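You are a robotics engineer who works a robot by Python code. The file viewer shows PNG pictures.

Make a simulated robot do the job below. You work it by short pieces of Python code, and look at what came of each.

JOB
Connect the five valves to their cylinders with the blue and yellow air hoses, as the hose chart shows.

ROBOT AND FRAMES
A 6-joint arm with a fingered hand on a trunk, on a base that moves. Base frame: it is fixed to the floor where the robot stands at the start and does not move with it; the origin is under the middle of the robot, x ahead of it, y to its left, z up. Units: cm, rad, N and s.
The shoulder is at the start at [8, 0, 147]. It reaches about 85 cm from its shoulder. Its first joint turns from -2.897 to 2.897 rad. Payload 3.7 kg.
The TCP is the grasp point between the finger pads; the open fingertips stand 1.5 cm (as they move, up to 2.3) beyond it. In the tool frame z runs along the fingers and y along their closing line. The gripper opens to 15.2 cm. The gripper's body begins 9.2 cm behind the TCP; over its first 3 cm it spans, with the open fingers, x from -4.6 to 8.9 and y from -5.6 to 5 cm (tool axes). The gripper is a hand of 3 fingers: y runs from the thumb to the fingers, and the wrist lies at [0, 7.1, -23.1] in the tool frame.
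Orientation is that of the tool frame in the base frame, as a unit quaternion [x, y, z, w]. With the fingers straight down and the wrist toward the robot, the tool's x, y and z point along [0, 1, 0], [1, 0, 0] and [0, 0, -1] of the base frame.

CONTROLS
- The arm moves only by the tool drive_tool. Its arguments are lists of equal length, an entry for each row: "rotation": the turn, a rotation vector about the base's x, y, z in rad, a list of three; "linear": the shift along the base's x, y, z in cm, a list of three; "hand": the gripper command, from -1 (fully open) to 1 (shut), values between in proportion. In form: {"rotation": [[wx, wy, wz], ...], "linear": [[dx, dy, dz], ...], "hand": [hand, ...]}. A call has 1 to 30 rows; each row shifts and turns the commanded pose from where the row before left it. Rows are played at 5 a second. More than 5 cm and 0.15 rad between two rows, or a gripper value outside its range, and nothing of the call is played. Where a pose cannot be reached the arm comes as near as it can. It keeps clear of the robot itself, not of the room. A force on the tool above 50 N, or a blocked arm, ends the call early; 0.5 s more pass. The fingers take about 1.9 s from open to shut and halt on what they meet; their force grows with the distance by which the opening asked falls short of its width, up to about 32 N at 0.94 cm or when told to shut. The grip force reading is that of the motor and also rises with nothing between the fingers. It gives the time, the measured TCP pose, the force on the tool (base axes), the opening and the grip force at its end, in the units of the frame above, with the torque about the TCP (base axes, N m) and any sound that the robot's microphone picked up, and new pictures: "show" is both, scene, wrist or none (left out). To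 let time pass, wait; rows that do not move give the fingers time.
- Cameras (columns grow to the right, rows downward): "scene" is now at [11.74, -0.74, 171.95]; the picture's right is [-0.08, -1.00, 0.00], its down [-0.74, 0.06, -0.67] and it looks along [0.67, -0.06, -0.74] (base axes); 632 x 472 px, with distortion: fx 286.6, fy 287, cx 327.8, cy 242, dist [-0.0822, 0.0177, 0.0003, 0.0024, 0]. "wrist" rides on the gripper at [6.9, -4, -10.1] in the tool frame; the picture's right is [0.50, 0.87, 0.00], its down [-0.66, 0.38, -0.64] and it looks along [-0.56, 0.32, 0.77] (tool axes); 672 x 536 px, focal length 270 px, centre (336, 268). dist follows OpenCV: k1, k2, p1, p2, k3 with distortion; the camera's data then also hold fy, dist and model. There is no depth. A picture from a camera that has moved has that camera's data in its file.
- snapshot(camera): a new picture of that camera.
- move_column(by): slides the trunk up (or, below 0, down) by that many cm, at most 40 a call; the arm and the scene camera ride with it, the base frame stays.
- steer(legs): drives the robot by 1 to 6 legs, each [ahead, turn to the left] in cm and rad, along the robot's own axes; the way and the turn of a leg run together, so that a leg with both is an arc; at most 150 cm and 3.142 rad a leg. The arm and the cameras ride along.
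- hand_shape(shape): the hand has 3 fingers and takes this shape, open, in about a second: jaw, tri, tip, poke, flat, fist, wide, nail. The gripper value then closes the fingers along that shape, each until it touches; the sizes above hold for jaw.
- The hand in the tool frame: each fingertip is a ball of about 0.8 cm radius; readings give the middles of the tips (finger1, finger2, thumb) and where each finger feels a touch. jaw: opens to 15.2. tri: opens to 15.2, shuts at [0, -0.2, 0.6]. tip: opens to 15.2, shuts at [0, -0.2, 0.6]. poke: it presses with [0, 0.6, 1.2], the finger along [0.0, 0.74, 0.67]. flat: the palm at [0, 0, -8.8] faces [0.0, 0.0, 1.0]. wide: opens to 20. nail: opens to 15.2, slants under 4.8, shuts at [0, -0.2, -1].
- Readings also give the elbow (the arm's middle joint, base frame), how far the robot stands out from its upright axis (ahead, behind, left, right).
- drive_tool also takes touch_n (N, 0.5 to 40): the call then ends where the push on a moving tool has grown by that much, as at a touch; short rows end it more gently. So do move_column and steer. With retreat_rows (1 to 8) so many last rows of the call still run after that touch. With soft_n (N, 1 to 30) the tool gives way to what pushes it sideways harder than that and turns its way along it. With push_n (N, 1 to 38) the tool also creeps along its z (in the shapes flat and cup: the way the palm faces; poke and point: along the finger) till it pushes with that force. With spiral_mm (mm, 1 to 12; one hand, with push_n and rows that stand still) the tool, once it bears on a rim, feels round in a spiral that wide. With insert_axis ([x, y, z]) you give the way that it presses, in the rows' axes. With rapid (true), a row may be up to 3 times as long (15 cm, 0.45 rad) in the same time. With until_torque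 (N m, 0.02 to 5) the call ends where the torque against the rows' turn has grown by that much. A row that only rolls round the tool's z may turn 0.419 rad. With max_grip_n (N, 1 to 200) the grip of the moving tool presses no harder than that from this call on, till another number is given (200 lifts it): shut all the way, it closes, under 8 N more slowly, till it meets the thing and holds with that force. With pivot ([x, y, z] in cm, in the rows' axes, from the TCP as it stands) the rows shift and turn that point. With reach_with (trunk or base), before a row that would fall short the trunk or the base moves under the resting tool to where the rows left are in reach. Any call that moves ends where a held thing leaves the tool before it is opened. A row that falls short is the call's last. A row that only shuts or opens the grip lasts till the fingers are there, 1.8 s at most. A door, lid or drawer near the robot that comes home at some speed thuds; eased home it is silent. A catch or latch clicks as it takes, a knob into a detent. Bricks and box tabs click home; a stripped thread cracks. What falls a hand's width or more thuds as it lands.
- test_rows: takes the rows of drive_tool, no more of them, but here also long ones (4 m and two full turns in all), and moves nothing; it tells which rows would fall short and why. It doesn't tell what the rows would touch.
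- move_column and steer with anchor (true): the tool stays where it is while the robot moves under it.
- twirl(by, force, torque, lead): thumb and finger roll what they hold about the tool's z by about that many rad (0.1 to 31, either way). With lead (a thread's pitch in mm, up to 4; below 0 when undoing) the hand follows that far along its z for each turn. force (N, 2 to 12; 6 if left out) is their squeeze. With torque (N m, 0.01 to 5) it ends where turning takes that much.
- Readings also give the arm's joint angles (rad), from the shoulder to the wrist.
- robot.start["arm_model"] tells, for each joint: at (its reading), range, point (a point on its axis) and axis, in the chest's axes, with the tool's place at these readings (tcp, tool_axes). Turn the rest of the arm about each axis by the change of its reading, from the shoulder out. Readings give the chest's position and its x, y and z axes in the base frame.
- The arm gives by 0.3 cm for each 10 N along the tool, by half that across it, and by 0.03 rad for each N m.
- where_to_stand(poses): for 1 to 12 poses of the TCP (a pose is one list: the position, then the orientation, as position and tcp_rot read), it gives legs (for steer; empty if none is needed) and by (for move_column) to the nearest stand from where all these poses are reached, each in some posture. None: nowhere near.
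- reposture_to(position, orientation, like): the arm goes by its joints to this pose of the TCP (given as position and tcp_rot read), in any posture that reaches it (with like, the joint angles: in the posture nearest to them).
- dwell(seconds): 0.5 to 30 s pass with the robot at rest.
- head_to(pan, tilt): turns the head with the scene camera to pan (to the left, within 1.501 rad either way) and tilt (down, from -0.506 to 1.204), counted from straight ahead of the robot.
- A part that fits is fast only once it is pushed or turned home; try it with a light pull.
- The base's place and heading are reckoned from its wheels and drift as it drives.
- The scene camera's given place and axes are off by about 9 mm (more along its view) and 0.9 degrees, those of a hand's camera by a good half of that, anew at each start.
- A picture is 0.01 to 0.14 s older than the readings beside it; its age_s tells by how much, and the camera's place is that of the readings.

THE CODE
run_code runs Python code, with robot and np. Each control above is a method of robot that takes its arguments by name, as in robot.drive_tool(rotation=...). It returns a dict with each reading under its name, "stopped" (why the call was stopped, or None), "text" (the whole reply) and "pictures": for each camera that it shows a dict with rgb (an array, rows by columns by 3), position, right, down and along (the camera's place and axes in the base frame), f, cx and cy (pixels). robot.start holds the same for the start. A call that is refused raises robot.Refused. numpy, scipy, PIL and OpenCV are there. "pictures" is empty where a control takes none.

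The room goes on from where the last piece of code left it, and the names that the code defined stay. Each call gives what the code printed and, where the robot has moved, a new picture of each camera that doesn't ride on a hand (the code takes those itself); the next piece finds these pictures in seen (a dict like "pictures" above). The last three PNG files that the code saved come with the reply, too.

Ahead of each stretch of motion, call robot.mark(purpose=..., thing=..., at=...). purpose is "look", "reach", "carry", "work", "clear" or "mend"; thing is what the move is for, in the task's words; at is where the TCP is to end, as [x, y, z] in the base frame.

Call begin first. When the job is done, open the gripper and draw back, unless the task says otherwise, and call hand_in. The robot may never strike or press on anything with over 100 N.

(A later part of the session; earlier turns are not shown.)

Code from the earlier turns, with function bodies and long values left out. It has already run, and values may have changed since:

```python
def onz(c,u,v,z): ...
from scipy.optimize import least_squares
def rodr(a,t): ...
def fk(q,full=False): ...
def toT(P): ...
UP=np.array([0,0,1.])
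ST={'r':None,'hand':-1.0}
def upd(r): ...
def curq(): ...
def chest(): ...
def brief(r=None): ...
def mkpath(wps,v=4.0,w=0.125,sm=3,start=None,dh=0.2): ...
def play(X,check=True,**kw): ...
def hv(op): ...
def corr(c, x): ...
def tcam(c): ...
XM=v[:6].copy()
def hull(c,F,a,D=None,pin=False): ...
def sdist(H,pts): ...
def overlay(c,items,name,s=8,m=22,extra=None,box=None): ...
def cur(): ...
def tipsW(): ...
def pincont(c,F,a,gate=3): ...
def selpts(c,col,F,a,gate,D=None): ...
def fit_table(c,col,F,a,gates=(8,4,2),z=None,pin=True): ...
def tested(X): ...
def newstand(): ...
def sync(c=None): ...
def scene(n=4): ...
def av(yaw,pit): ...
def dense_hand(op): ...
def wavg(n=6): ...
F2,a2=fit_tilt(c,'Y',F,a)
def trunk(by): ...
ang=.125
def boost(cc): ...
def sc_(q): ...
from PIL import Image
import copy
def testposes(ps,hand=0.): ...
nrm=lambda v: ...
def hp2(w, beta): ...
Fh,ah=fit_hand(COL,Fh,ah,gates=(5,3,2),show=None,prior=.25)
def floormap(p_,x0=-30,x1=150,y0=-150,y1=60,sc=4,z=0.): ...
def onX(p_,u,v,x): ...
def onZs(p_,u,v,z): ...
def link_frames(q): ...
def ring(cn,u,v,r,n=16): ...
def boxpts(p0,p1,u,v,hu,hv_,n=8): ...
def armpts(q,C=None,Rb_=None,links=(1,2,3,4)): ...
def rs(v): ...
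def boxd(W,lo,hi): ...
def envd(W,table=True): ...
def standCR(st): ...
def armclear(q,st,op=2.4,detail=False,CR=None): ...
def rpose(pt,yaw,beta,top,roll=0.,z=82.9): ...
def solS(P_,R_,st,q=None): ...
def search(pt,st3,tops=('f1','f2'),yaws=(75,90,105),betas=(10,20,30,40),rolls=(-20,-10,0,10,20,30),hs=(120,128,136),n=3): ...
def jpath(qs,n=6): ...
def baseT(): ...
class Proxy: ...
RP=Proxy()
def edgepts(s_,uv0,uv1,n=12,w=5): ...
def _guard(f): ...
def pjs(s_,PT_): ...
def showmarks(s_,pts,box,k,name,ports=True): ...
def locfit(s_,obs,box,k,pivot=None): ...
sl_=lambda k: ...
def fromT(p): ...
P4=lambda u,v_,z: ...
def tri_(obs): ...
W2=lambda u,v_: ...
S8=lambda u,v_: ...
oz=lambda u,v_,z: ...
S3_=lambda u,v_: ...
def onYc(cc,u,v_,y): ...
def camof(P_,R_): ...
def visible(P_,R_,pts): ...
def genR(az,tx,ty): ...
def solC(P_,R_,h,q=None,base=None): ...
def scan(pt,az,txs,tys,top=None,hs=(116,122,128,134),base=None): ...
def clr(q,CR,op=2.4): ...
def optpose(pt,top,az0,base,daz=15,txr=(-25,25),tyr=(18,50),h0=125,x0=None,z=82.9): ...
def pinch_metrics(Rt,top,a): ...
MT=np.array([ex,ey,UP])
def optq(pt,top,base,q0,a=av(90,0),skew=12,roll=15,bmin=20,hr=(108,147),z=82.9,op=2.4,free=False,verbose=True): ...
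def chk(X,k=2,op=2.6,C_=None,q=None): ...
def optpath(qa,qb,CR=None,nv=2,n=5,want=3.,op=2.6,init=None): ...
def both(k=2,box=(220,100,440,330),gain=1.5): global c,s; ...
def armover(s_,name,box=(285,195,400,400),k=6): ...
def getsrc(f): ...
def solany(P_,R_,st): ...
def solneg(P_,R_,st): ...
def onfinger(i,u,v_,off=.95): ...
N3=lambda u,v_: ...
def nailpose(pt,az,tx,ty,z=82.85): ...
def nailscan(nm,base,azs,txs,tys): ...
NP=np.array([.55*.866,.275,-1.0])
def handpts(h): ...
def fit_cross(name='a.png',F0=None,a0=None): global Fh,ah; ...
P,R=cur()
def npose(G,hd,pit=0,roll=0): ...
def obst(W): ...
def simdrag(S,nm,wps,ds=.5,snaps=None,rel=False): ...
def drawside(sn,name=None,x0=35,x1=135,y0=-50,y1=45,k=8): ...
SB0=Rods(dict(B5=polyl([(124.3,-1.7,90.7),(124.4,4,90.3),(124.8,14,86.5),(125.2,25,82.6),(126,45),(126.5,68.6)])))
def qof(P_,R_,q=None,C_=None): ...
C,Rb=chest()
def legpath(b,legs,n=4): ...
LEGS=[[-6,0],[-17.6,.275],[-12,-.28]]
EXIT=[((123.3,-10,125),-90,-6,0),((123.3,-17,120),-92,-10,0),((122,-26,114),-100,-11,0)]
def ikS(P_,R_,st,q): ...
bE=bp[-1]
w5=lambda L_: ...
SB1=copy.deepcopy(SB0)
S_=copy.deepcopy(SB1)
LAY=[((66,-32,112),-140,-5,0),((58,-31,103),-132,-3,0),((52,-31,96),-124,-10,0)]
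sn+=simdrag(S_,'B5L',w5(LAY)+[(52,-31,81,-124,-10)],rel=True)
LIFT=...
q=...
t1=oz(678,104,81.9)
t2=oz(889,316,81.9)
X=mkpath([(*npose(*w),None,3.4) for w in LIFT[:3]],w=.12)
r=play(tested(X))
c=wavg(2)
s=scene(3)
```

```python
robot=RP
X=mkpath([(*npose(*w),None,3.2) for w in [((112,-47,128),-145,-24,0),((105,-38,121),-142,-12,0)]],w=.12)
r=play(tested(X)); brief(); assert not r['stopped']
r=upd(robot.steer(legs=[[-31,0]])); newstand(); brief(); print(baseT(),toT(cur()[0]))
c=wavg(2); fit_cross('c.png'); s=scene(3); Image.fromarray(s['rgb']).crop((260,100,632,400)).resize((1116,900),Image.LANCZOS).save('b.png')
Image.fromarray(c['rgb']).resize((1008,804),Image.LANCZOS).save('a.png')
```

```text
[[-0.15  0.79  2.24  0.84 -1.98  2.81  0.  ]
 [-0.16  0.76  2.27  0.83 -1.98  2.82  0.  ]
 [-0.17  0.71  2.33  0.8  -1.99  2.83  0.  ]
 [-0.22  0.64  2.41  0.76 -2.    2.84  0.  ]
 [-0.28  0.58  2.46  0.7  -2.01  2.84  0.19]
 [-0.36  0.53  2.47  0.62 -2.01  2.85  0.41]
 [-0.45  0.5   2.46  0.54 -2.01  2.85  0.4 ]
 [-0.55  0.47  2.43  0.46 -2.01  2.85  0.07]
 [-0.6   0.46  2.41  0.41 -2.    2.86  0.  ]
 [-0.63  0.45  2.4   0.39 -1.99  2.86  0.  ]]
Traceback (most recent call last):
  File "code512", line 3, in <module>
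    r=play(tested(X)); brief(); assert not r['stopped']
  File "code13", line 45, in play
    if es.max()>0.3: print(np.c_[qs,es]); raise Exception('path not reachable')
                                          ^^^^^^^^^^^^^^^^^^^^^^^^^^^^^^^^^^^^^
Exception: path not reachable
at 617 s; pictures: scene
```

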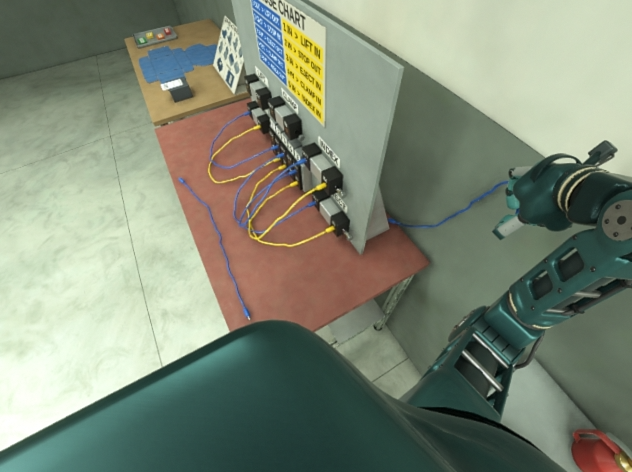

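```python
robot=RP
LIFT2=[((112.5,-46.5,127),-144,-25,0),((105.5,-38,120),-141,-14,0)]
X=mkpath([(*npose(*w),None,3.2) for w in LIFT2],w=.12)
r=play(tested(X)); brief(); assert not r['stopped']
r=upd(robot.steer(legs=[[-31,0]])); newstand(); brief(); print(baseT(),toT(cur()[0]))
c=wavg(2); fit_cross('c.png'); s=scene(3); Image.fromarray(s['rgb']).crop((260,100,632,400)).resize((1116,900),Image.LANCZOS).save('b.png')
Image.fromarray(c['rgb']).resize((1008,804),Image.LANCZOS).save('a.png')
```

```text
t 619.0 stop None P [94.068, -60.556, 119.01] F [-0.4, -0.01, 0.4] w 1.86 ff 5.1 q [-0.606, 0.398, 0.0, 2.395, 0.421, -1.909, 2.81] chest z 146.46
   fingertips [[1.47, 0.97, -1.03], [-1.36, 0.78, -1.1], [0.01, -1.7, -1.12]]
   touch [[0.99, 0.59, -0.94], [-0.75, 0.76, -0.94], [0.46, -1.09, -0.38]]
   joints allow a turn about the tool's z of [0.175, -0.349]
t 621.6 stop stopped in leg 1: the held thing left the tool; the commanded pose is now the measured one P [75.062, -56.037, 119.91] F [0.88, 1.31, -0.2] w 0.43 ff 4.7 q [-0.595, 0.398, 0.0, 2.386, 0.426, -1.908, 2.81] chest z 146.82
   fingertips [[0.64, 0.38, -1.15], [-0.66, 0.42, -1.16], [-0.01, -0.89, -1.14]]
   heard thud, thud
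   stopped in leg 1 the held thing left the tool; the commanded pose is now the measured one
[ 49.66 -63.8   -0.38] [ 86.32 -37.52 119.77]
F [-0.84  1.86 -0.06] a [-0.48  0.88 -0.03] pitch in hand 1.5 axis below tips [1.14 1.13 1.15] back [1.98 1.32 2.78] touch dz [None, None, None] 0 12
at 622 s; pictures: scene, c.png, b.png, a.png
```

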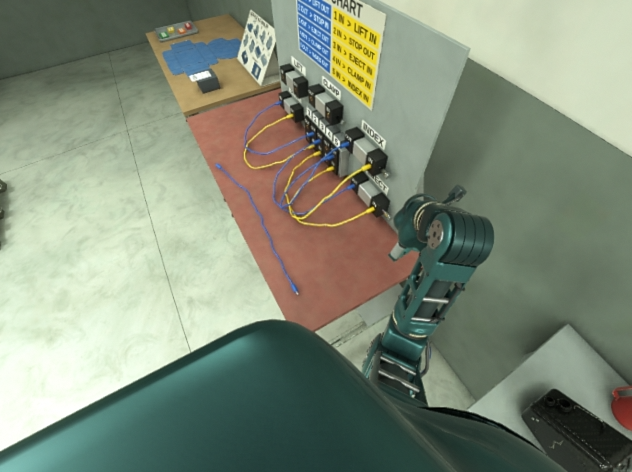

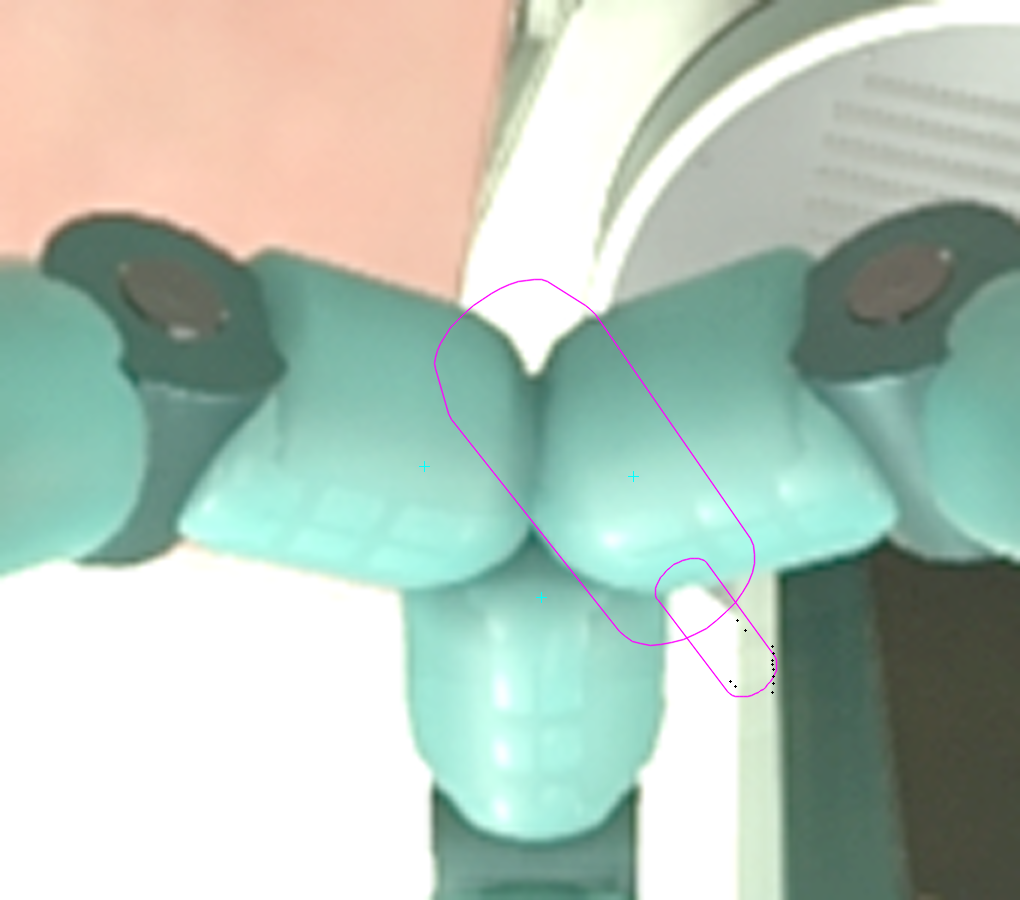

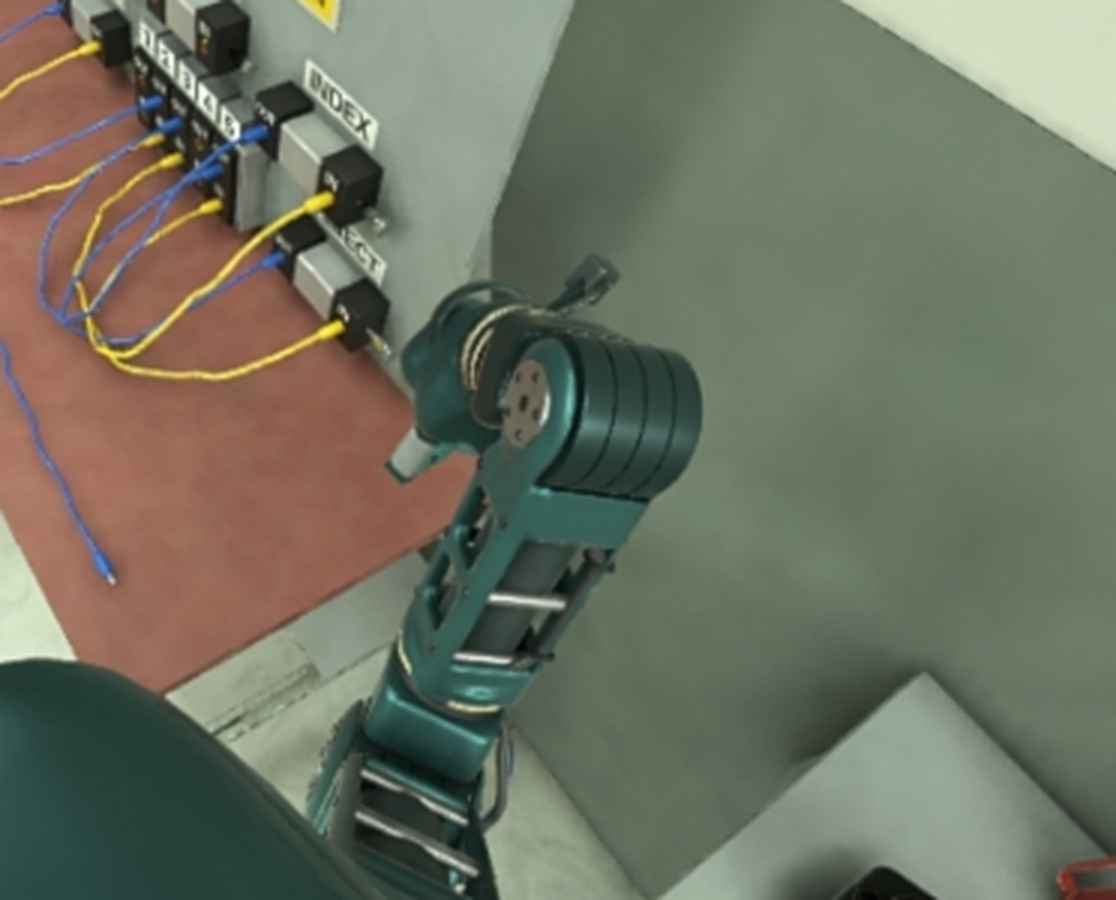

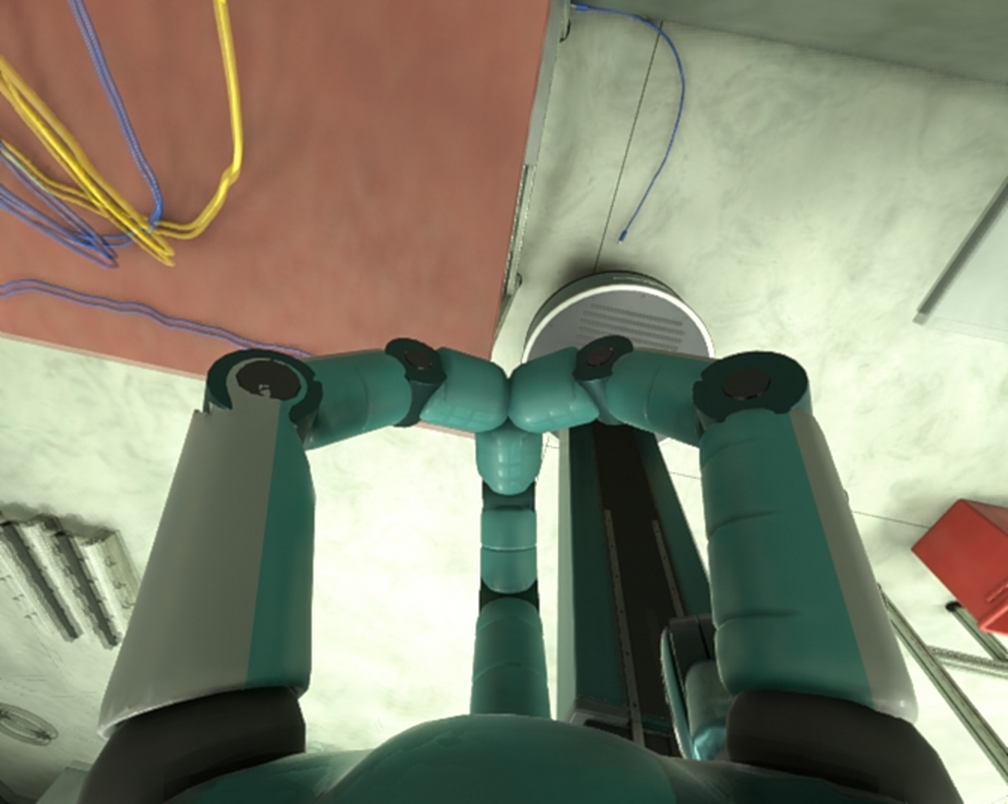

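```python
robot=RP
c=wavg(4); s=scene(4); Image.fromarray(c['rgb']).crop((330,0,500,200)).resize((1020,1200),Image.LANCZOS).save('a.png')
Image.fromarray(floormap(c,70,140,-100,-20,12,0.3)).save('b.png'); print(toT(c['position']),ST['r']['trunk travel left (down, up)'])
```

```text
[ 92.47 -37.94 130.39] [-82.6, 1.4]
at 622 s; pictures: a.png, b.png
```

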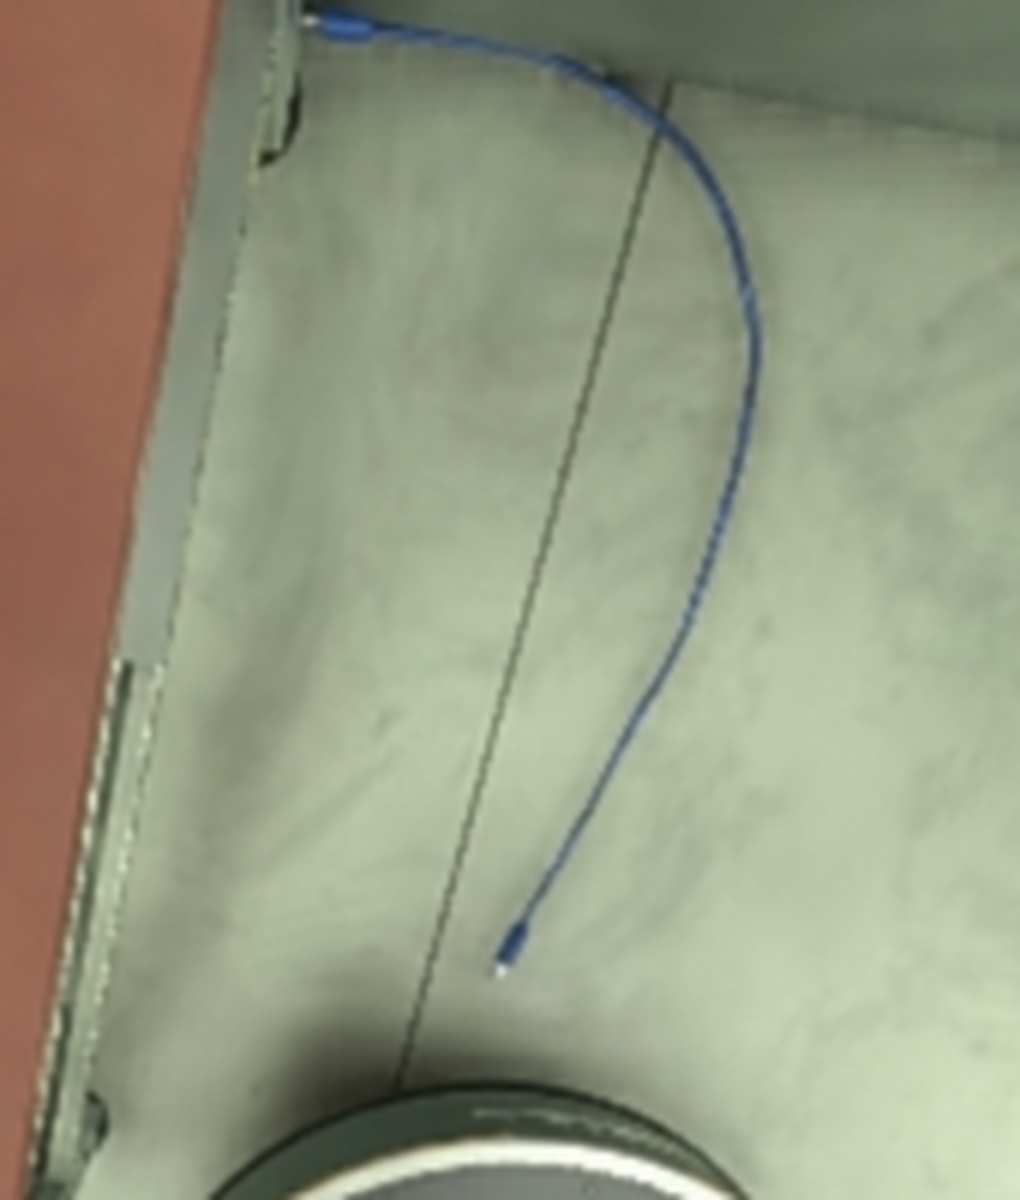

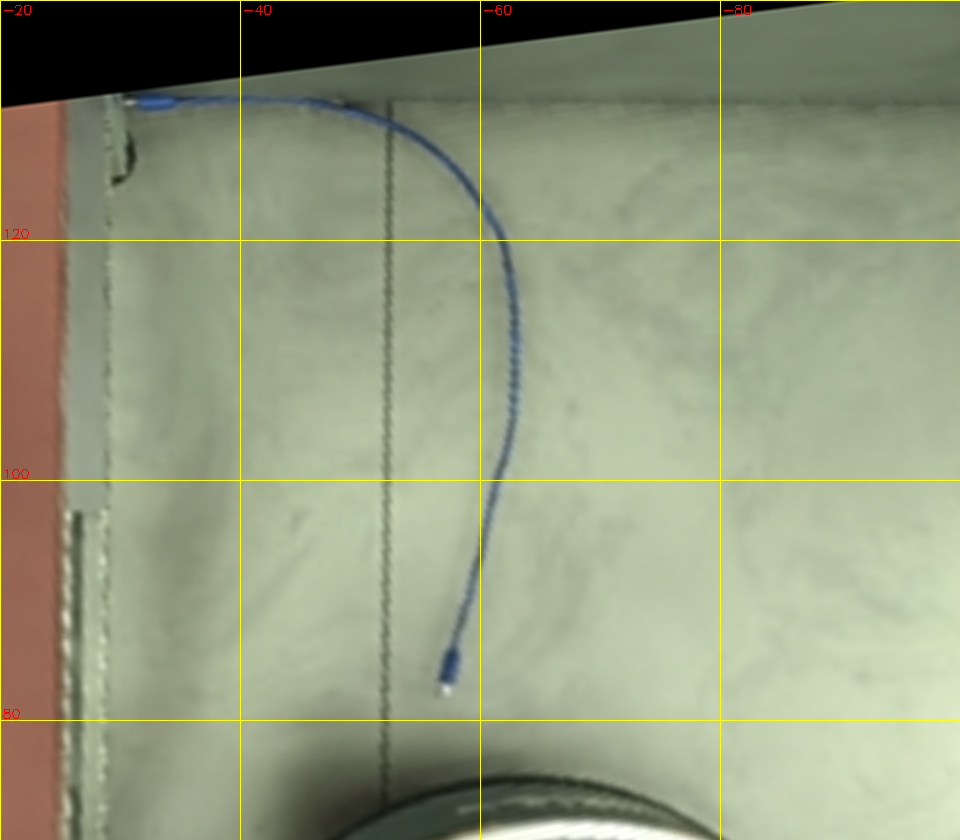

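```python
robot=RP
def setgrip(single='f1'):
    "which finger stands alone in the cross grip"
    global A0,NP,ES
    ES={'f1':np.array([.866,.5,0]),'thumb':np.array([0,-1.,0])}[single]; A0={'f1':np.array([-.5,.866,0]),'thumb':np.array([-1.,0,0])}[single]; NP=.55*ES+[0,0,-1.]
def npose(G,hd,pit=0,roll=0):
    a_=av(hd,pit); u=UP-a_*a_[2]; u/=np.linalg.norm(u); u=rodr(a_,np.radians(roll))@u; u0=np.array([0,0,-1.])
    R_=MT.T@np.array([a_,u,np.cross(a_,u)]).T@np.array([A0,u0,np.cross(A0,u0)]); return fromT(G)-R_@NP,R_
setgrip('thumb'); GF=np.array([84.4,-57.5,.8])
robot.mark(purpose="mend",thing="pick the fallen blue hose up from the floor",at=fromT(GF).tolist())
r=upd(robot.steer(legs=[[-7.5,0]])); newstand(); print(baseT()); C,Rb=chest()
drop=C[2]-68; P_,R_=npose(GF+[0,0,drop+7],168)
X=mkpath([(P_,R_,hv(3.2),4)],w=.12); chk(X,3,3.2); print(qof(*npose(GF+[0,0,drop],168)))
r=play(tested(X)); brief(); assert not r['stopped']
r=trunk(-40); assert not r['stopped']
c=sync(); Image.fromarray(c['rgb']).resize((1008,804),Image.LANCZOS).save('a.png'); print(toT(cur()[0]))
```

```text
[ 42.66 -63.33  -0.84]
0 [-0.6   0.4   2.38  0.43 -1.9   2.81] 0.0 [ 81.  -37.6 119. ] hand-cyl 28.4
3 [-0.46  0.22  2.31  0.52 -1.77  2.63] 0.0 [ 81.6 -41.7 112.3] hand-cyl 28.4
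6 [-0.26  0.06  2.09  0.64 -1.62  2.29] 0.0 [ 82.6 -47.8 102.2] hand-shelf 25.1
9 [-0.08  0.04  1.75  0.69 -1.51  1.92] 0.0 [ 83.6 -54.   92.2] hand-shelf 14.8
12 [ 0.03  0.1   1.43  0.69 -1.43  1.67] 0.0 [ 84.3 -58.   85.5] hand-shelf 8.9
12 [ 0.03  0.1   1.43  0.69 -1.43  1.67] 0.0 [ 84.3 -58.   85.5] hand-shelf 8.9
[ 0.03  0.17  1.05  0.75 -1.2   1.46]
t 626.3 stop None P [69.212, -75.653, 85.16] F [-0.4, 0.19, 0.8] w 3.07 ff 0.0 q [0.028, 0.098, 0.0, 1.428, 0.696, -1.429, 1.672] chest z 146.6
   fingertips [[2.09, 1.16, -0.88], [-2.19, 1.19, -0.87], [0.04, -2.49, -1.01]]
   joints allow a turn about the tool's z of [1.047, -1.222]
t 631.7 stop None P [69.201, -75.603, 45.37] F [-0.71, 0.99, -0.9] w 3.07 ff 0.1 q [0.026, 0.098, 0.0, 1.417, 0.695, -1.422, 1.669] chest z 106.9
   fingertips [[2.09, 1.16, -0.88], [-2.19, 1.19, -0.87], [0.04, -2.49, -1.01]]
[ 84.6  -57.87  45.34]
at 632 s; pictures: scene, a.png
```

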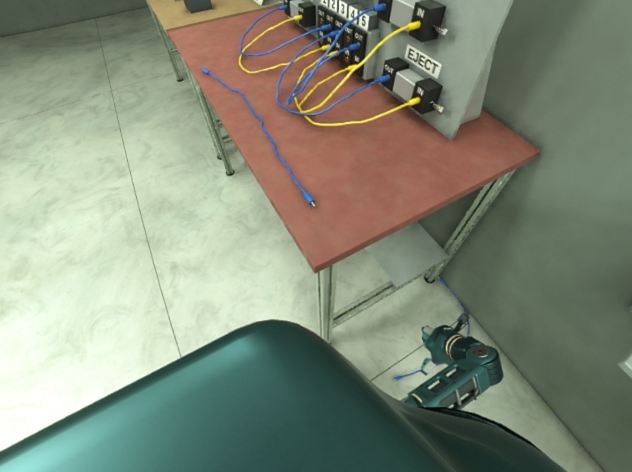

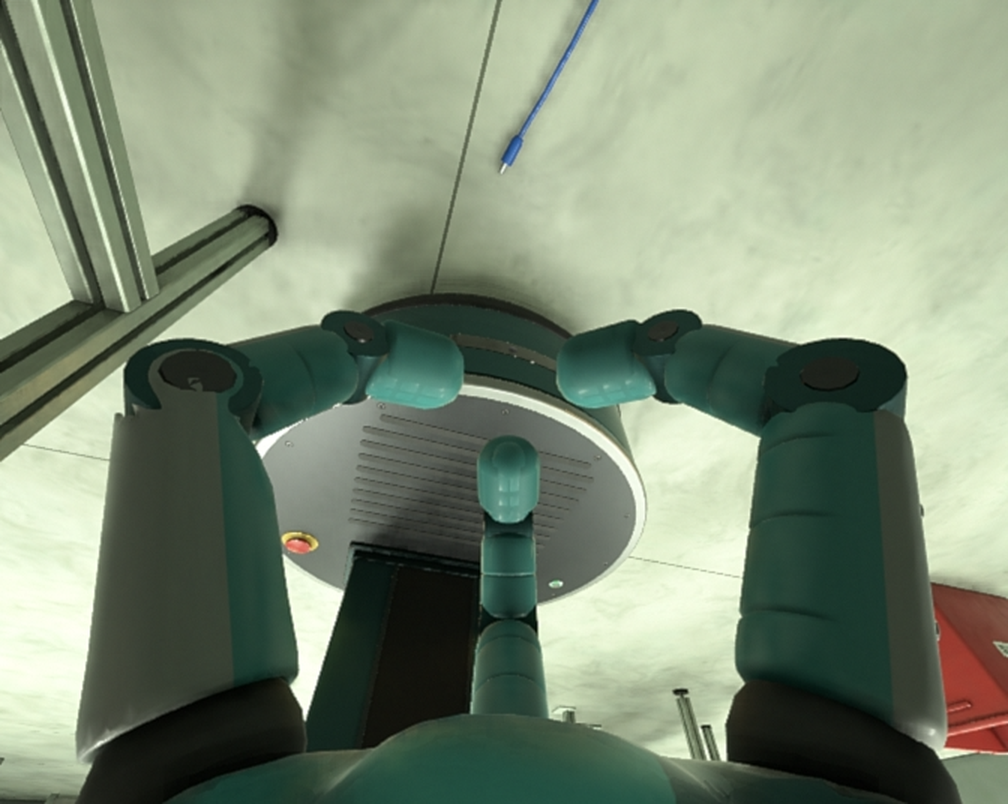

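```python
robot=RP
print(toT(onz(c,509/1.5,163/1.5,.65)),toT(onz(c,519/1.5,138/1.5,.65)))
F0=onz(c,507/1.5,164/1.5,.65)
r=trunk(-39.5); assert not r['stopped']
c=wavg(4); ST['w']['tips']=ST['r']['fingertips']
Ff,af,q_,e=fit_table(c,'B',F0,fromT(av(168,0)),gates=(14,9,5,3,2),z=.65); print(toT(Ff),ang(toT(af)),e,len(q_)); print(toT(tipsW()))
overlay(c,[(Ff,af,q_)],'a.png',6,box=(250,150,420,320),extra=[[t] for t in tipsW()])
```

```text
[ 83.2  -58.37   0.65] [ 85.89 -58.67   0.65]
t 636.9 stop None P [69.171, -75.614, 5.86] F [0.61, -0.49, 0.4] w 3.07 ff 0.0 q [0.026, 0.098, 0.0, 1.424, 0.695, -1.426, 1.67] chest z 67.38
   fingertips [[2.09, 1.16, -0.88], [-2.19, 1.19, -0.87], [0.04, -2.49, -1.01]]
[ 82.98 -58.24   0.65] [166.08   0.  ] 0.5925166805313707 138
[[ 86.4  -59.44   6.78]
 [ 82.21 -58.58   6.78]
 [ 85.16 -55.45   6.92]]
at 637 s; pictures: scene, a.png
```

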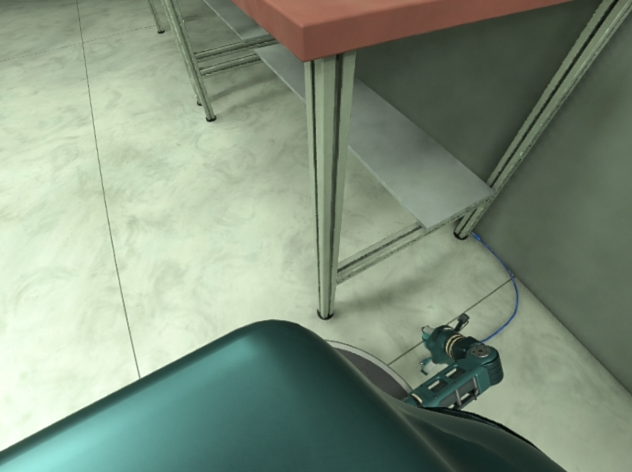

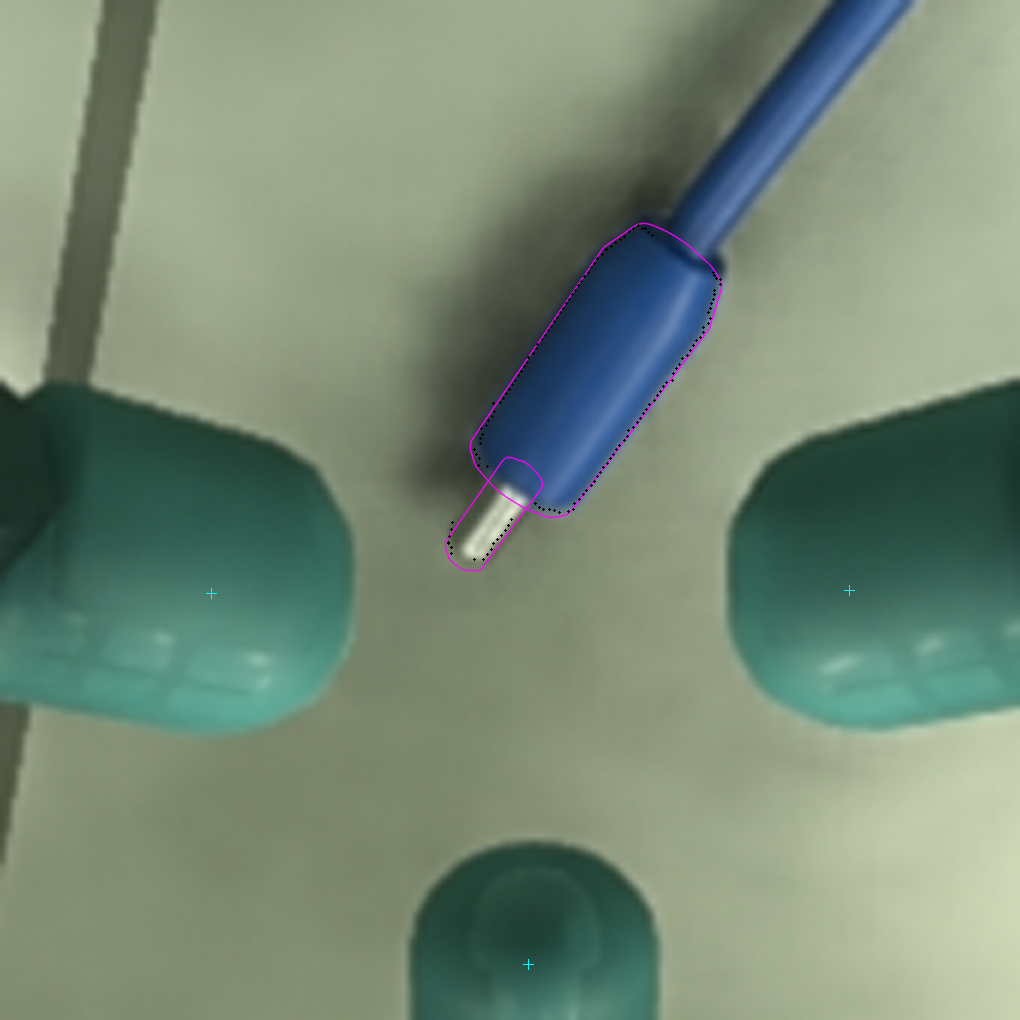

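```python
robot=RP
def nail_down(Pg,Rg,zs,name='a.png',plug=None):
    "Pg: pose with the tips just standing on the surface"
    P,R=cur(); X=mkpath([(np.r_[Pg[:2],max(P[2]-2,Pg[2]+1.8)],Rg,None,1.2),(Pg+.55*UP,Rg,None,.8)],sm=1,w=.06)
    r=play(tested(X)); assert not r['stopped']
    r=upd(robot.drive_tool(rotation=[[0,0,0]]*8,linear=[[0,0,-.16]]*8,hand=[ST['hand']]*8,touch_n=2.5)); brief()
    global c; c=wavg(3); print(toT(tipsW()))
    if plug: overlay(boost(c),[plug],name,6,box=(250,190,420,340),extra=[[t] for t in tipsW()])
Pg,Rg=npose(np.r_[toT(Ff-1.28*af)[:2],.8],166)
nail_down(Pg,Rg,0,plug=(Ff,af))
F2,a2,q_,e=fit_table(c,'B',Ff,af,gates=(6,4,3,2),z=tipsW()[:,2].min()-.14); P,R=cur(); print('in hand',R.T@(F2-1.28*a2-P)-NP,ang(toT(a2)))
```

```text
would fall short: row 2, 3, 4, 5, 6, 7 (row 2: the arm would meet the robot's body; short by 0.4 cm and 0.0 rad; the last pose is in reach with the trunk moved by 5.0 cm; with reach_with the robot looks for a place from which the rows are in reach)
fingertips at the last pose, as now bent (base frame): [[66.3, -79.5, 1.0], [62.6, -77.6, 1.1], [66.2, -75.4, 1.1]]
Traceback (most recent call last):
  File "code517", line 10, in <module>
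    nail_down(Pg,Rg,0,plug=(Ff,af))
    ~~~~~~~~~^^^^^^^^^^^^^^^^^^^^^^
  File "code517", line 5, in nail_down
    r=play(tested(X)); assert not r['stopped']
           ~~~~~~^^^
  File "code454", line 4, in g
    globals()['robot']=RP; return f(*a,**k)
                                  ~^^^^^^^^
  File "code78", line 7, in tested
    if 'every row is in reach' not in t: print(t); raise Exception('rows fall short')
                                                   ^^^^^^^^^^^^^^^^^^^^^^^^^^^^^^^^^^
Exception: rows fall short
at 637 s; pictures: scene
```

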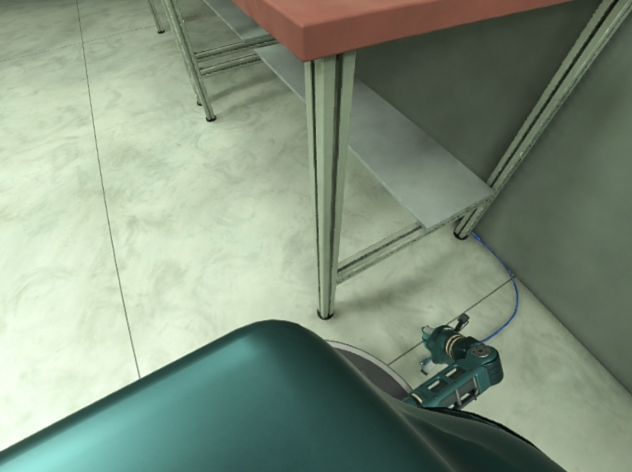

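```python
robot=RP
r=upd(robot.move_column(by=4.5,anchor=True)); newstand(); brief()
c=wavg(4); ST['w']['tips']=ST['r']['fingertips']
Ff,af,q_,e=fit_table(c,'B',Ff,af,gates=(9,5,3,2),z=.65); print(toT(Ff),ang(toT(af)),e,len(q_))
Pg,Rg=npose(np.r_[toT(Ff-1.28*af)[:2],.8],166); print(qof(Pg,Rg)); testposes([(Pg-.5*UP,Rg)],ST['hand'])
nail_down(Pg,Rg,0,plug=(Ff,af))
F2,a2,q_,e=fit_table(c,'B',Ff,af,gates=(6,4,3,2),z=tipsW()[:,2].min()-.14); P,R=cur(); print('in hand',R.T@(F2-1.28*a2-P)-NP,ang(toT(a2)))
```

```text
t 638.3 stop None P [69.191, -75.623, 5.72] F [0.41, -0.39, -0.6] w 3.07 ff 0.0 q [0.026, 0.136, 0.0, 1.206, 0.719, -1.288, 1.552] chest z 71.45
   fingertips [[2.09, 1.16, -0.88], [-2.19, 1.19, -0.87], [0.04, -2.49, -1.01]]
[ 83.03 -58.25   0.65] [166.03   0.  ] 0.6187794462273402 130
[ 0.06  0.23  0.81  0.81 -1.07  1.32]
every row is in reach
fingertips at the last pose, as now bent (base frame): [[66.4, -79.5, 0.2], [62.7, -77.5, 0.3], [66.2, -75.4, 0.3]]
t 641.6 stop stopped in row 5: the force on the tool changed by as much as was asked; the commanded pose now lies on the row's line, as far along as the tool got P [68.426, -76.644, -0.24] F [-0.61, 0.89, 0.6] w 3.09 ff 0.1 q [0.065, 0.23, 0.0, 0.817, 0.805, -1.079, 1.33] chest z 71.45
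   fingertips [[2.06, 1.15, -1.05], [-2.19, 1.19, -0.87], [0.04, -2.49, -1.01]]
   touch [[2.15, 1.23, -0.22], None, None]
   joints allow a turn about the tool's z of [0.175, -0.524]
   stopped in row 5 the force on the tool changed by as much as was asked; the commanded pose now lies on the row's line, as far along as the tool got
[[ 85.83 -60.7    0.89]
 [ 81.7  -59.7    0.72]
 [ 84.76 -56.67   0.85]]
in hand [ 0.15 -0.01  0.27] [165.82   0.  ]
at 642 s; pictures: scene, a.png
```

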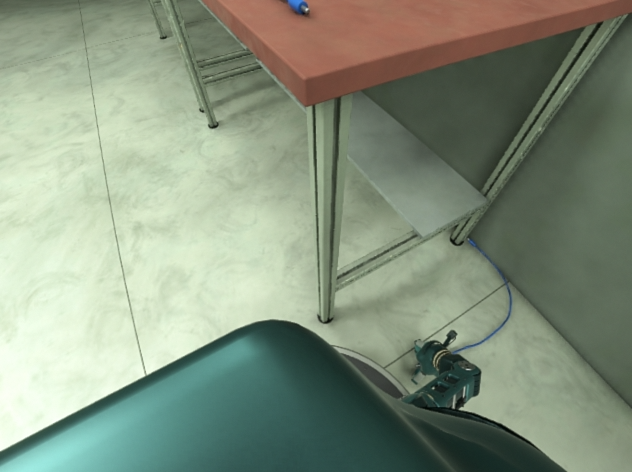

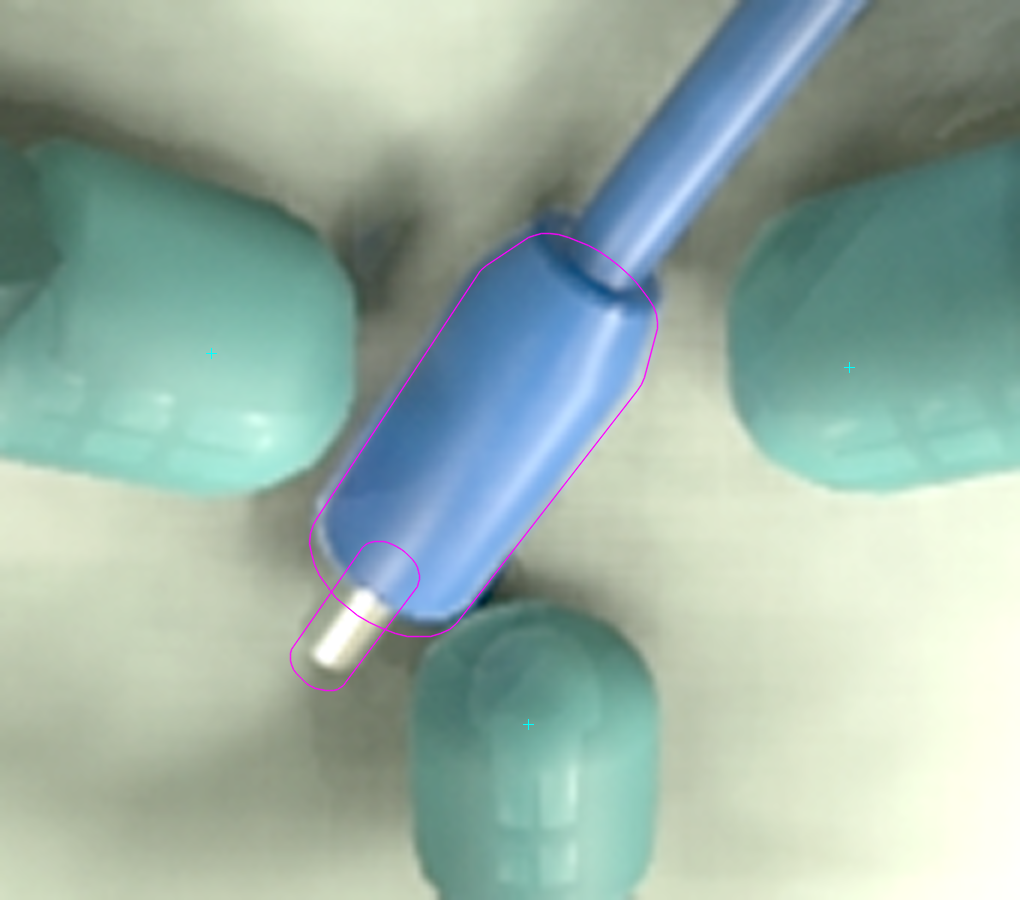

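```python
robot=RP; COL='B'
def fit_cross(name='a.png',F0=None,a0=None):
    global Fh,ah
    cam=corr(tcam(ST['w']),XM); t=np.array(ST['r']['fingertips']); F_=Fh if F0 is None else F0; a_=ah if a0 is None else a0
    u=np.cross(a_,ES); u/=np.linalg.norm(u); w_=np.cross(a_,u); un=lambda v:(v[:3],nrm(a_+v[3]*u+v[4]*w_)); v=np.r_[F_,0,0]
    for g in (6,4,3,2):
        q=selpts(cam,COL,*un(v),g); qp=pincont(cam,*un(v),min(g,3))
        def rs(v):
            F1,a1=un(v); d=np.linalg.norm(np.cross(t-F1,a1),axis=1)
            return np.r_[sdist(hull(cam,F1,a1)[1],q)*.6,sdist(hull(cam,F1,a1,pin=True)[1],qp)*.8,(d-1.26)/.07,(F1-F_)/.6,v[3:]/.3]
        v=least_squares(rs,v,loss='soft_l1',f_scale=.7).x
    Fh,ah=un(v); rel=Fh+((t-Fh)@ah)[:,None]*ah-t; dn=np.cross(ES,ah); dn*=np.sign(dn[2]+1e-9); tc=ST['r'].get('touch',[None]*3)
    print('pitch in hand',np.degrees(np.arcsin(-ah[2])).round(1),'axis below tips',(rel@dn).round(2),'back',((Fh-t)@ah).round(2),'touch dz',[None if k is None else float(round(k[2]-t_[2],2)) for k,t_ in zip(tc,t)],len(q),len(qp))
    overlay(boost(cam),[(Fh,ah,np.r_[q,qp])],name,6,box=(260,200,410,330),extra=[[k] for k in t])
def nail_shut(shift=np.zeros(3),push=6,grip=11):
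    global c
    r=upd(robot.drive_tool(rotation=[[0,0,0]]*4,linear=[list(shift)]+[[0,0,0]]*3,hand=[ST['hand']]*2+[1.]*2,push_n=push,max_grip_n=5)); ST['hand']=1.; brief()
    r=upd(robot.drive_tool(rotation=[[0,0,0]]*3,linear=[[0,0,0]]*3,hand=[1.]*3,max_grip_n=grip)); brief()
    c=wavg(3); print(toT(tipsW())); fit_cross('a.png',NP+1.2*A0+[0,0,.15],A0)
nail_shut(-.08*af)
```

```text
t 642.9 stop None P [68.678, -76.841, 0.01] F [0.21, -0.5, 4.5] w 2.03 ff 4.7 q [0.065, 0.239, 0.0, 0.801, 0.806, -1.072, 1.323] chest z 71.45
   mean force [-1.31, 0.11, 6.0]
   fingertips [[1.58, 0.96, -0.95], [-1.62, 0.92, -0.96], [-0.01, -1.82, -0.98]]
   touch [[1.52, 0.71, -0.48], [-1.4, 0.56, -0.49], [0.07, -1.29, -0.68]]
   joints allow a turn about the tool's z of [0.175, -0.524]
t 644.0 stop None P [68.537, -76.733, -0.29] F [1.1, -0.08, 2.0] w 1.84 ff 11.1 q [0.065, 0.241, 0.0, 0.794, 0.81, -1.07, 1.319] chest z 71.45
   mean force [0.58, -0.03, 1.85]
   fingertips [[1.18, 0.71, -1.18], [-1.3, 0.77, -1.06], [0.04, -1.76, -1.1]]
   touch [[1.12, 0.03, -1.05], [-0.97, 0.32, -1.09], [-0.01, -1.28, -0.91]]
   joints allow a turn about the tool's z of [0.175, -0.524]
[[ 85.26 -60.08   0.87]
 [ 82.84 -59.54   0.76]
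 [ 84.75 -57.41   0.8 ]]
pitch in hand -3.0 axis below tips [0.04 0.05 0.02] back [ 2.08 -0.4   1.16] touch dz [0.13, -0.03, 0.19] 82 25
at 644 s; pictures: scene, a.png
```

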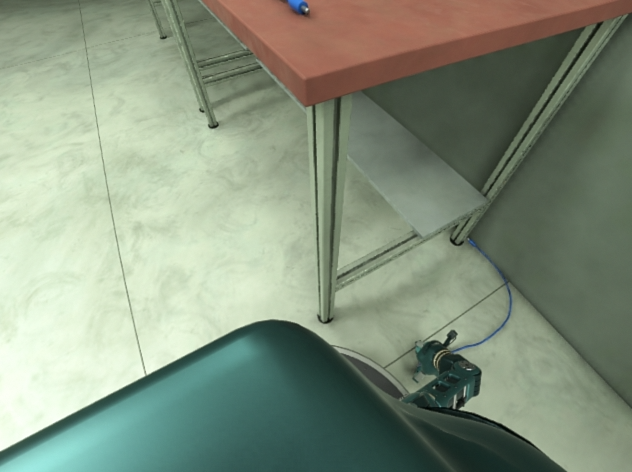

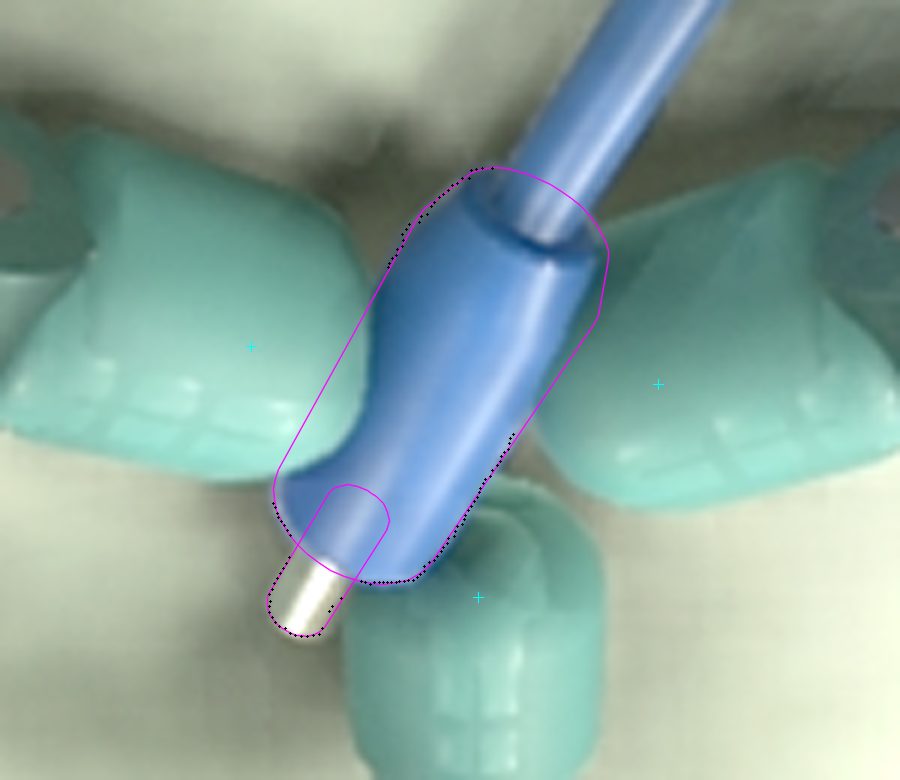

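```python
robot=RP
b_=baseT(); C,Rb=chest(); q=curq(); print(b_)
UPP=[((85,-58,8),166,5,71.5),((85,-57,18),172,20,71.5),((85,-57,58),172,20,111.5),((86,-55,62),230,30,111.5),((89,-53,67),290,45,111.5),((93,-51,73),340,60,111.5),((94,-49,78),370,68,111.5),((94,-49,113),370,68,146.5),((85,-47,128),372,68,146.5),((70,-42,136),372,66,146.5),((57,-36,137),370,62,146.5),((57,-29,136),370,60,146.5),((66,-28,131),368,55,146.5)]
for G,hd,pit,h in UPP:
    q,e,k,d=ikS(*npose(G,hd,pit),(*b_,h),q); print(G,hd,pit,q.round(2),e,k,d)
bF=(b_[0]+22,b_[1]-.3,b_[2])
for G,hd,pit,h in [((88,-28,131),368,55,146.5),((100,-28,115),366,45,146.5),((110,-28,100),364,35,146.5),((117,-28,90),362,25,146.5),((110,-28,100),364,35,130),((117,-28,84),362,20,130),((117,-28,83.5),362,15,124)]:
    q,e,k,d=ikS(*npose(G,hd,pit),(*bF,h),q); print(G,hd,pit,h,q.round(2),e,k,d)
```

```text
[ 42.68 -63.33  -0.84]
(85, -58, 8) 166 5 [ 0.06  0.18  1.2   0.72 -1.38  1.63] 0.0 cam-table -66.8
(85, -57, 18) 172 20 [ 0.04  0.33  1.31  0.76 -1.83  1.92] 0.0 cam-table -59.2
(85, -57, 58) 172 20 [ 0.04  0.33  1.31  0.76 -1.83  1.92] 0.0 cam-table -19.2
(86, -55, 62) 230 30 [-0.25  0.68  0.81  0.39 -2.01  1.26] 7.6 cam-table -17.6
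(89, -53, 67) 290 45 [-0.66  0.62  1.06 -0.63 -2.01  0.22] 17.0 cam-table -15.8
(93, -51, 73) 340 60 [-0.78  0.24  1.64 -1.27 -1.98 -0.55] 0.0 cam-table -12.3
(94, -49, 78) 370 68 [-0.71  0.01  2.04 -1.17 -1.44 -0.8 ] 0.0 cam-table -9.0
(94, -49, 113) 370 68 [-0.71  0.01  2.04 -1.17 -1.44 -0.8 ] 0.0 hand-shelf 22.9
(85, -47, 128) 372 68 [-1.01  0.19  2.55 -1.41 -1.82 -1.4 ] 0.0 hand-shelf 31.4
(70, -42, 136) 372 66 [-1.67  0.53  2.57 -2.17 -1.91 -1.82] 0.2 arm-table 34.8
(57, -36, 137) 370 62 [-2.01  0.71  2.18 -2.51 -2.01 -1.74] 4.1 arm-table 40.8
(57, -29, 136) 370 60 [-1.95  0.8   1.88 -2.33 -2.01 -1.57] 9.3 arm-table 42.4
(66, -28, 131) 368 55 [-1.7   0.72  1.89 -2.03 -2.01 -1.47] 9.9 arm-table 38.3
(88, -28, 131) 368 55 146.5 [-1.7   0.72  1.88 -2.02 -2.01 -1.45] 10.1 hand-board 20.7
(100, -28, 115) 366 45 146.5 [-1.35  0.52  1.68 -1.31 -2.01 -0.94] 8.6 hand-cyl 7.4
(110, -28, 100) 364 35 146.5 [-1.07  0.62  0.99 -0.86 -1.89 -0.52] 0.0 hand-board 4.5
(117, -28, 90) 362 25 146.5 [-0.9   0.9   0.19 -0.7  -1.45 -0.34] 5.6 arm-cyl 5.0
(110, -28, 100) 364 35 130 [-0.99  1.54  0.03 -2.15 -2.01  3.  ] 61.1 arm-board -0.4
(117, -28, 84) 362 20 130 [-0.78  1.35  0.03 -1.28 -1.99  3.  ] 61.9 arm-board 1.7
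(117, -28, 83.5) 362 15 124 [-0.73  1.2   0.43 -0.79 -1.72  3.  ] 55.7 hand-wall 1.0
at 644 s; pictures: none, as the robot has not moved
```

```python
robot=RP
def plugof(q,st):
    CR=standCR(st); P_,R_=fk(q); Rt=MT@CR[1]@R_; G=toT(CR[0]+CR[1]@(P_+R_@NP)); a_=Rt@A0; u=UP-a_*a_[2]; u/=np.linalg.norm(u); ut=-Rt[:,2]
    return G.round(1),np.round(ang(a_)),np.degrees(np.arctan2(np.cross(u,ut)@a_,u@ut)).round()
for q in ([.06,.24,.8,.81,-1.07,1.32],[-.05,.3,1.3,.3,-1.6,1.5],[-.1,.35,1.3,0,-1.6,.5],[-.1,.35,1.3,0,-1.55,-.6],[-.2,.25,1.4,0,-1.2,-1.5],[-.3,.1,1.7,0,-.8,-1.57],[-.4,.1,2.2,0,-1.,-1.57]):
    print(q,plugof(q,(*b_,111.5)))
q=np.array([-.3,.1,1.7,0,-.8,-1.57])
for G,hd,pit,ro,h in [((95,-50,72),25,65,40,111.5),((95,-50,72),25,65,-40,111.5)]:
    print(ikS(*npose(G,hd,pit,ro),(*b_,h),q))
```

```text
[0.06, 0.24, 0.8, 0.81, -1.07, 1.32] (array([ 84.8, -58.4,  40.9]), array([166.,  -0.]), np.float64(-0.0))
[-0.05, 0.3, 1.3, 0.3, -1.6, 1.5] (array([ 91. , -63.5,  53.9]), array([-174.,   -1.]), np.float64(23.0))
[-0.1, 0.35, 1.3, 0, -1.6, 0.5] (array([100.6, -63.2,  57.8]), array([-114.,   -1.]), np.float64(43.0))
[-0.1, 0.35, 1.3, 0, -1.55, -0.6] (array([100.5, -54.5,  58.2]), array([-51.,   3.]), np.float64(45.0))
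[-0.2, 0.25, 1.4, 0, -1.2, -1.5] (array([ 96.5, -46.4,  58.5]), array([ 6., 26.]), np.float64(42.0))
[-0.3, 0.1, 1.7, 0, -0.8, -1.57] (array([ 97.8, -41. ,  68.7]), array([16., 57.]), np.float64(40.0))
[-0.4, 0.1, 2.2, 0, -1.0, -1.57] (array([ 93.7, -37. ,  86.9]), array([22., 74.]), np.float64(40.0))
(array([ 0.07,  0.01,  1.84,  0.63, -0.87, -2.24]), np.float64(0.0), 'cam-table', np.float64(-16.3))
(array([-0.82,  0.23,  1.4 , -1.51, -1.78, -0.47]), np.float64(0.0), 'cam-table', np.float64(-14.4))
at 644 s; pictures: none, as the robot has not moved
```

```python
robot=RP
q=np.array([-.2,.1,1.8,0,-.8,-1.57])
for G,hd,pit,ro,h in [((96,-50,72),10,62,40,111.5),((96,-50,107),10,62,40,146.5),((92,-47,125),15,72,40,146.5),((78,-38,136),40,80,35,146.5),((60,-28,138),70,80,30,146.5),((57,-28,136),72,80,30,146.5),((64,-28,132),60,78,30,146.5)]:
    q,e,k,d=ikS(*npose(G,hd,pit,ro),(*b_,h),q); print(G,hd,pit,ro,q.round(2),e,k,d)
for G,hd,pit,ro,h in [((86,-28,132),60,78,30,146.5),((98,-28,120),40,65,30,146.5),((108,-28,108),25,50,30,146.5),((115,-28,100),15,35,30,146.5),((117,-28.5,100),10,22,30,146.5),((117,-28.5,100),10,15,20,146.5),((117,-28.5,100),10,15,0,146.5),((117,-28.5,83.5),10,15,20,130)]:
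    q,e,k,d=ikS(*npose(G,hd,pit,ro),(*bF,h),q); P_,R_=npose(G,hd,pit,ro); hp=dense_hand(3.); print(G,hd,pit,ro,h,q.round(2),e,k,d,'lowest',((P_+hp[:,:3]@R_.T)[:,2]-hp[:,3]).min().round(1))
```

```text
(96, -50, 72) 10 62 40 [-0.08 -0.05  1.94  0.13 -0.82 -1.71] 0.0 cam-table -15.9
(96, -50, 107) 10 62 40 [-0.08 -0.05  1.94  0.13 -0.82 -1.71] 0.0 hand-shelf 16.2
(92, -47, 125) 15 72 40 [-0.14  0.06  2.46  0.13 -1.26 -1.65] 0.0 hand-shelf 21.4
(78, -38, 136) 40 80 35 [-0.43  0.14  2.57  0.2  -1.66 -1.6 ] 13.5 hand-cyl 30.6
(60, -28, 138) 70 80 30 [-1.16  0.21  2.57 -0.1  -1.88 -1.62] 19.0 arm-table 34.2
(57, -28, 136) 72 80 30 [-1.31  0.02  2.57 -0.22 -1.71 -1.59] 21.2 cam-table 33.0
(64, -28, 132) 60 78 30 [-1.18 -0.04  2.57 -0.29 -1.49 -1.52] 14.0 cam-table 33.3
(86, -28, 132) 60 78 30 146.5 [-1.19 -0.03  2.57 -0.3  -1.49 -1.52] 13.5 hand-cyl 17.9 lowest 124.2
(98, -28, 120) 40 65 30 146.5 [-1.01 -0.02  2.44 -0.46 -1.35 -1.33] 0.0 hand-board 14.4 lowest 114.2
(108, -28, 108) 25 50 30 146.5 [-0.87  0.12  1.95 -0.5  -1.33 -1.15] 0.0 hand-board 7.1 lowest 104.7
(115, -28, 100) 15 35 30 146.5 [-0.75  0.36  1.45 -0.44 -1.35 -1.04] 0.0 hand-board 7.1 lowest 98.0
(117, -28.5, 100) 10 22 30 146.5 [-0.69  0.54  1.24 -0.34 -1.53 -1.06] 0.0 hand-board 7.8 lowest 97.8
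(117, -28.5, 100) 10 15 20 146.5 [-0.74  0.71  0.99 -0.43 -1.65 -1.02] 0.0 arm-board 7.0 lowest 98.4
(117, -28.5, 100) 10 15 0 146.5 [-0.86  1.01  0.32 -0.67 -1.63 -0.74] 1.0 arm-board 1.6 lowest 98.6
(117, -28.5, 83.5) 10 15 20 130 [-0.74  0.71  0.99 -0.43 -1.65 -1.02] 0.0 cam-table 5.4 lowest 81.9
at 644 s; pictures: none, as the robot has not moved
```

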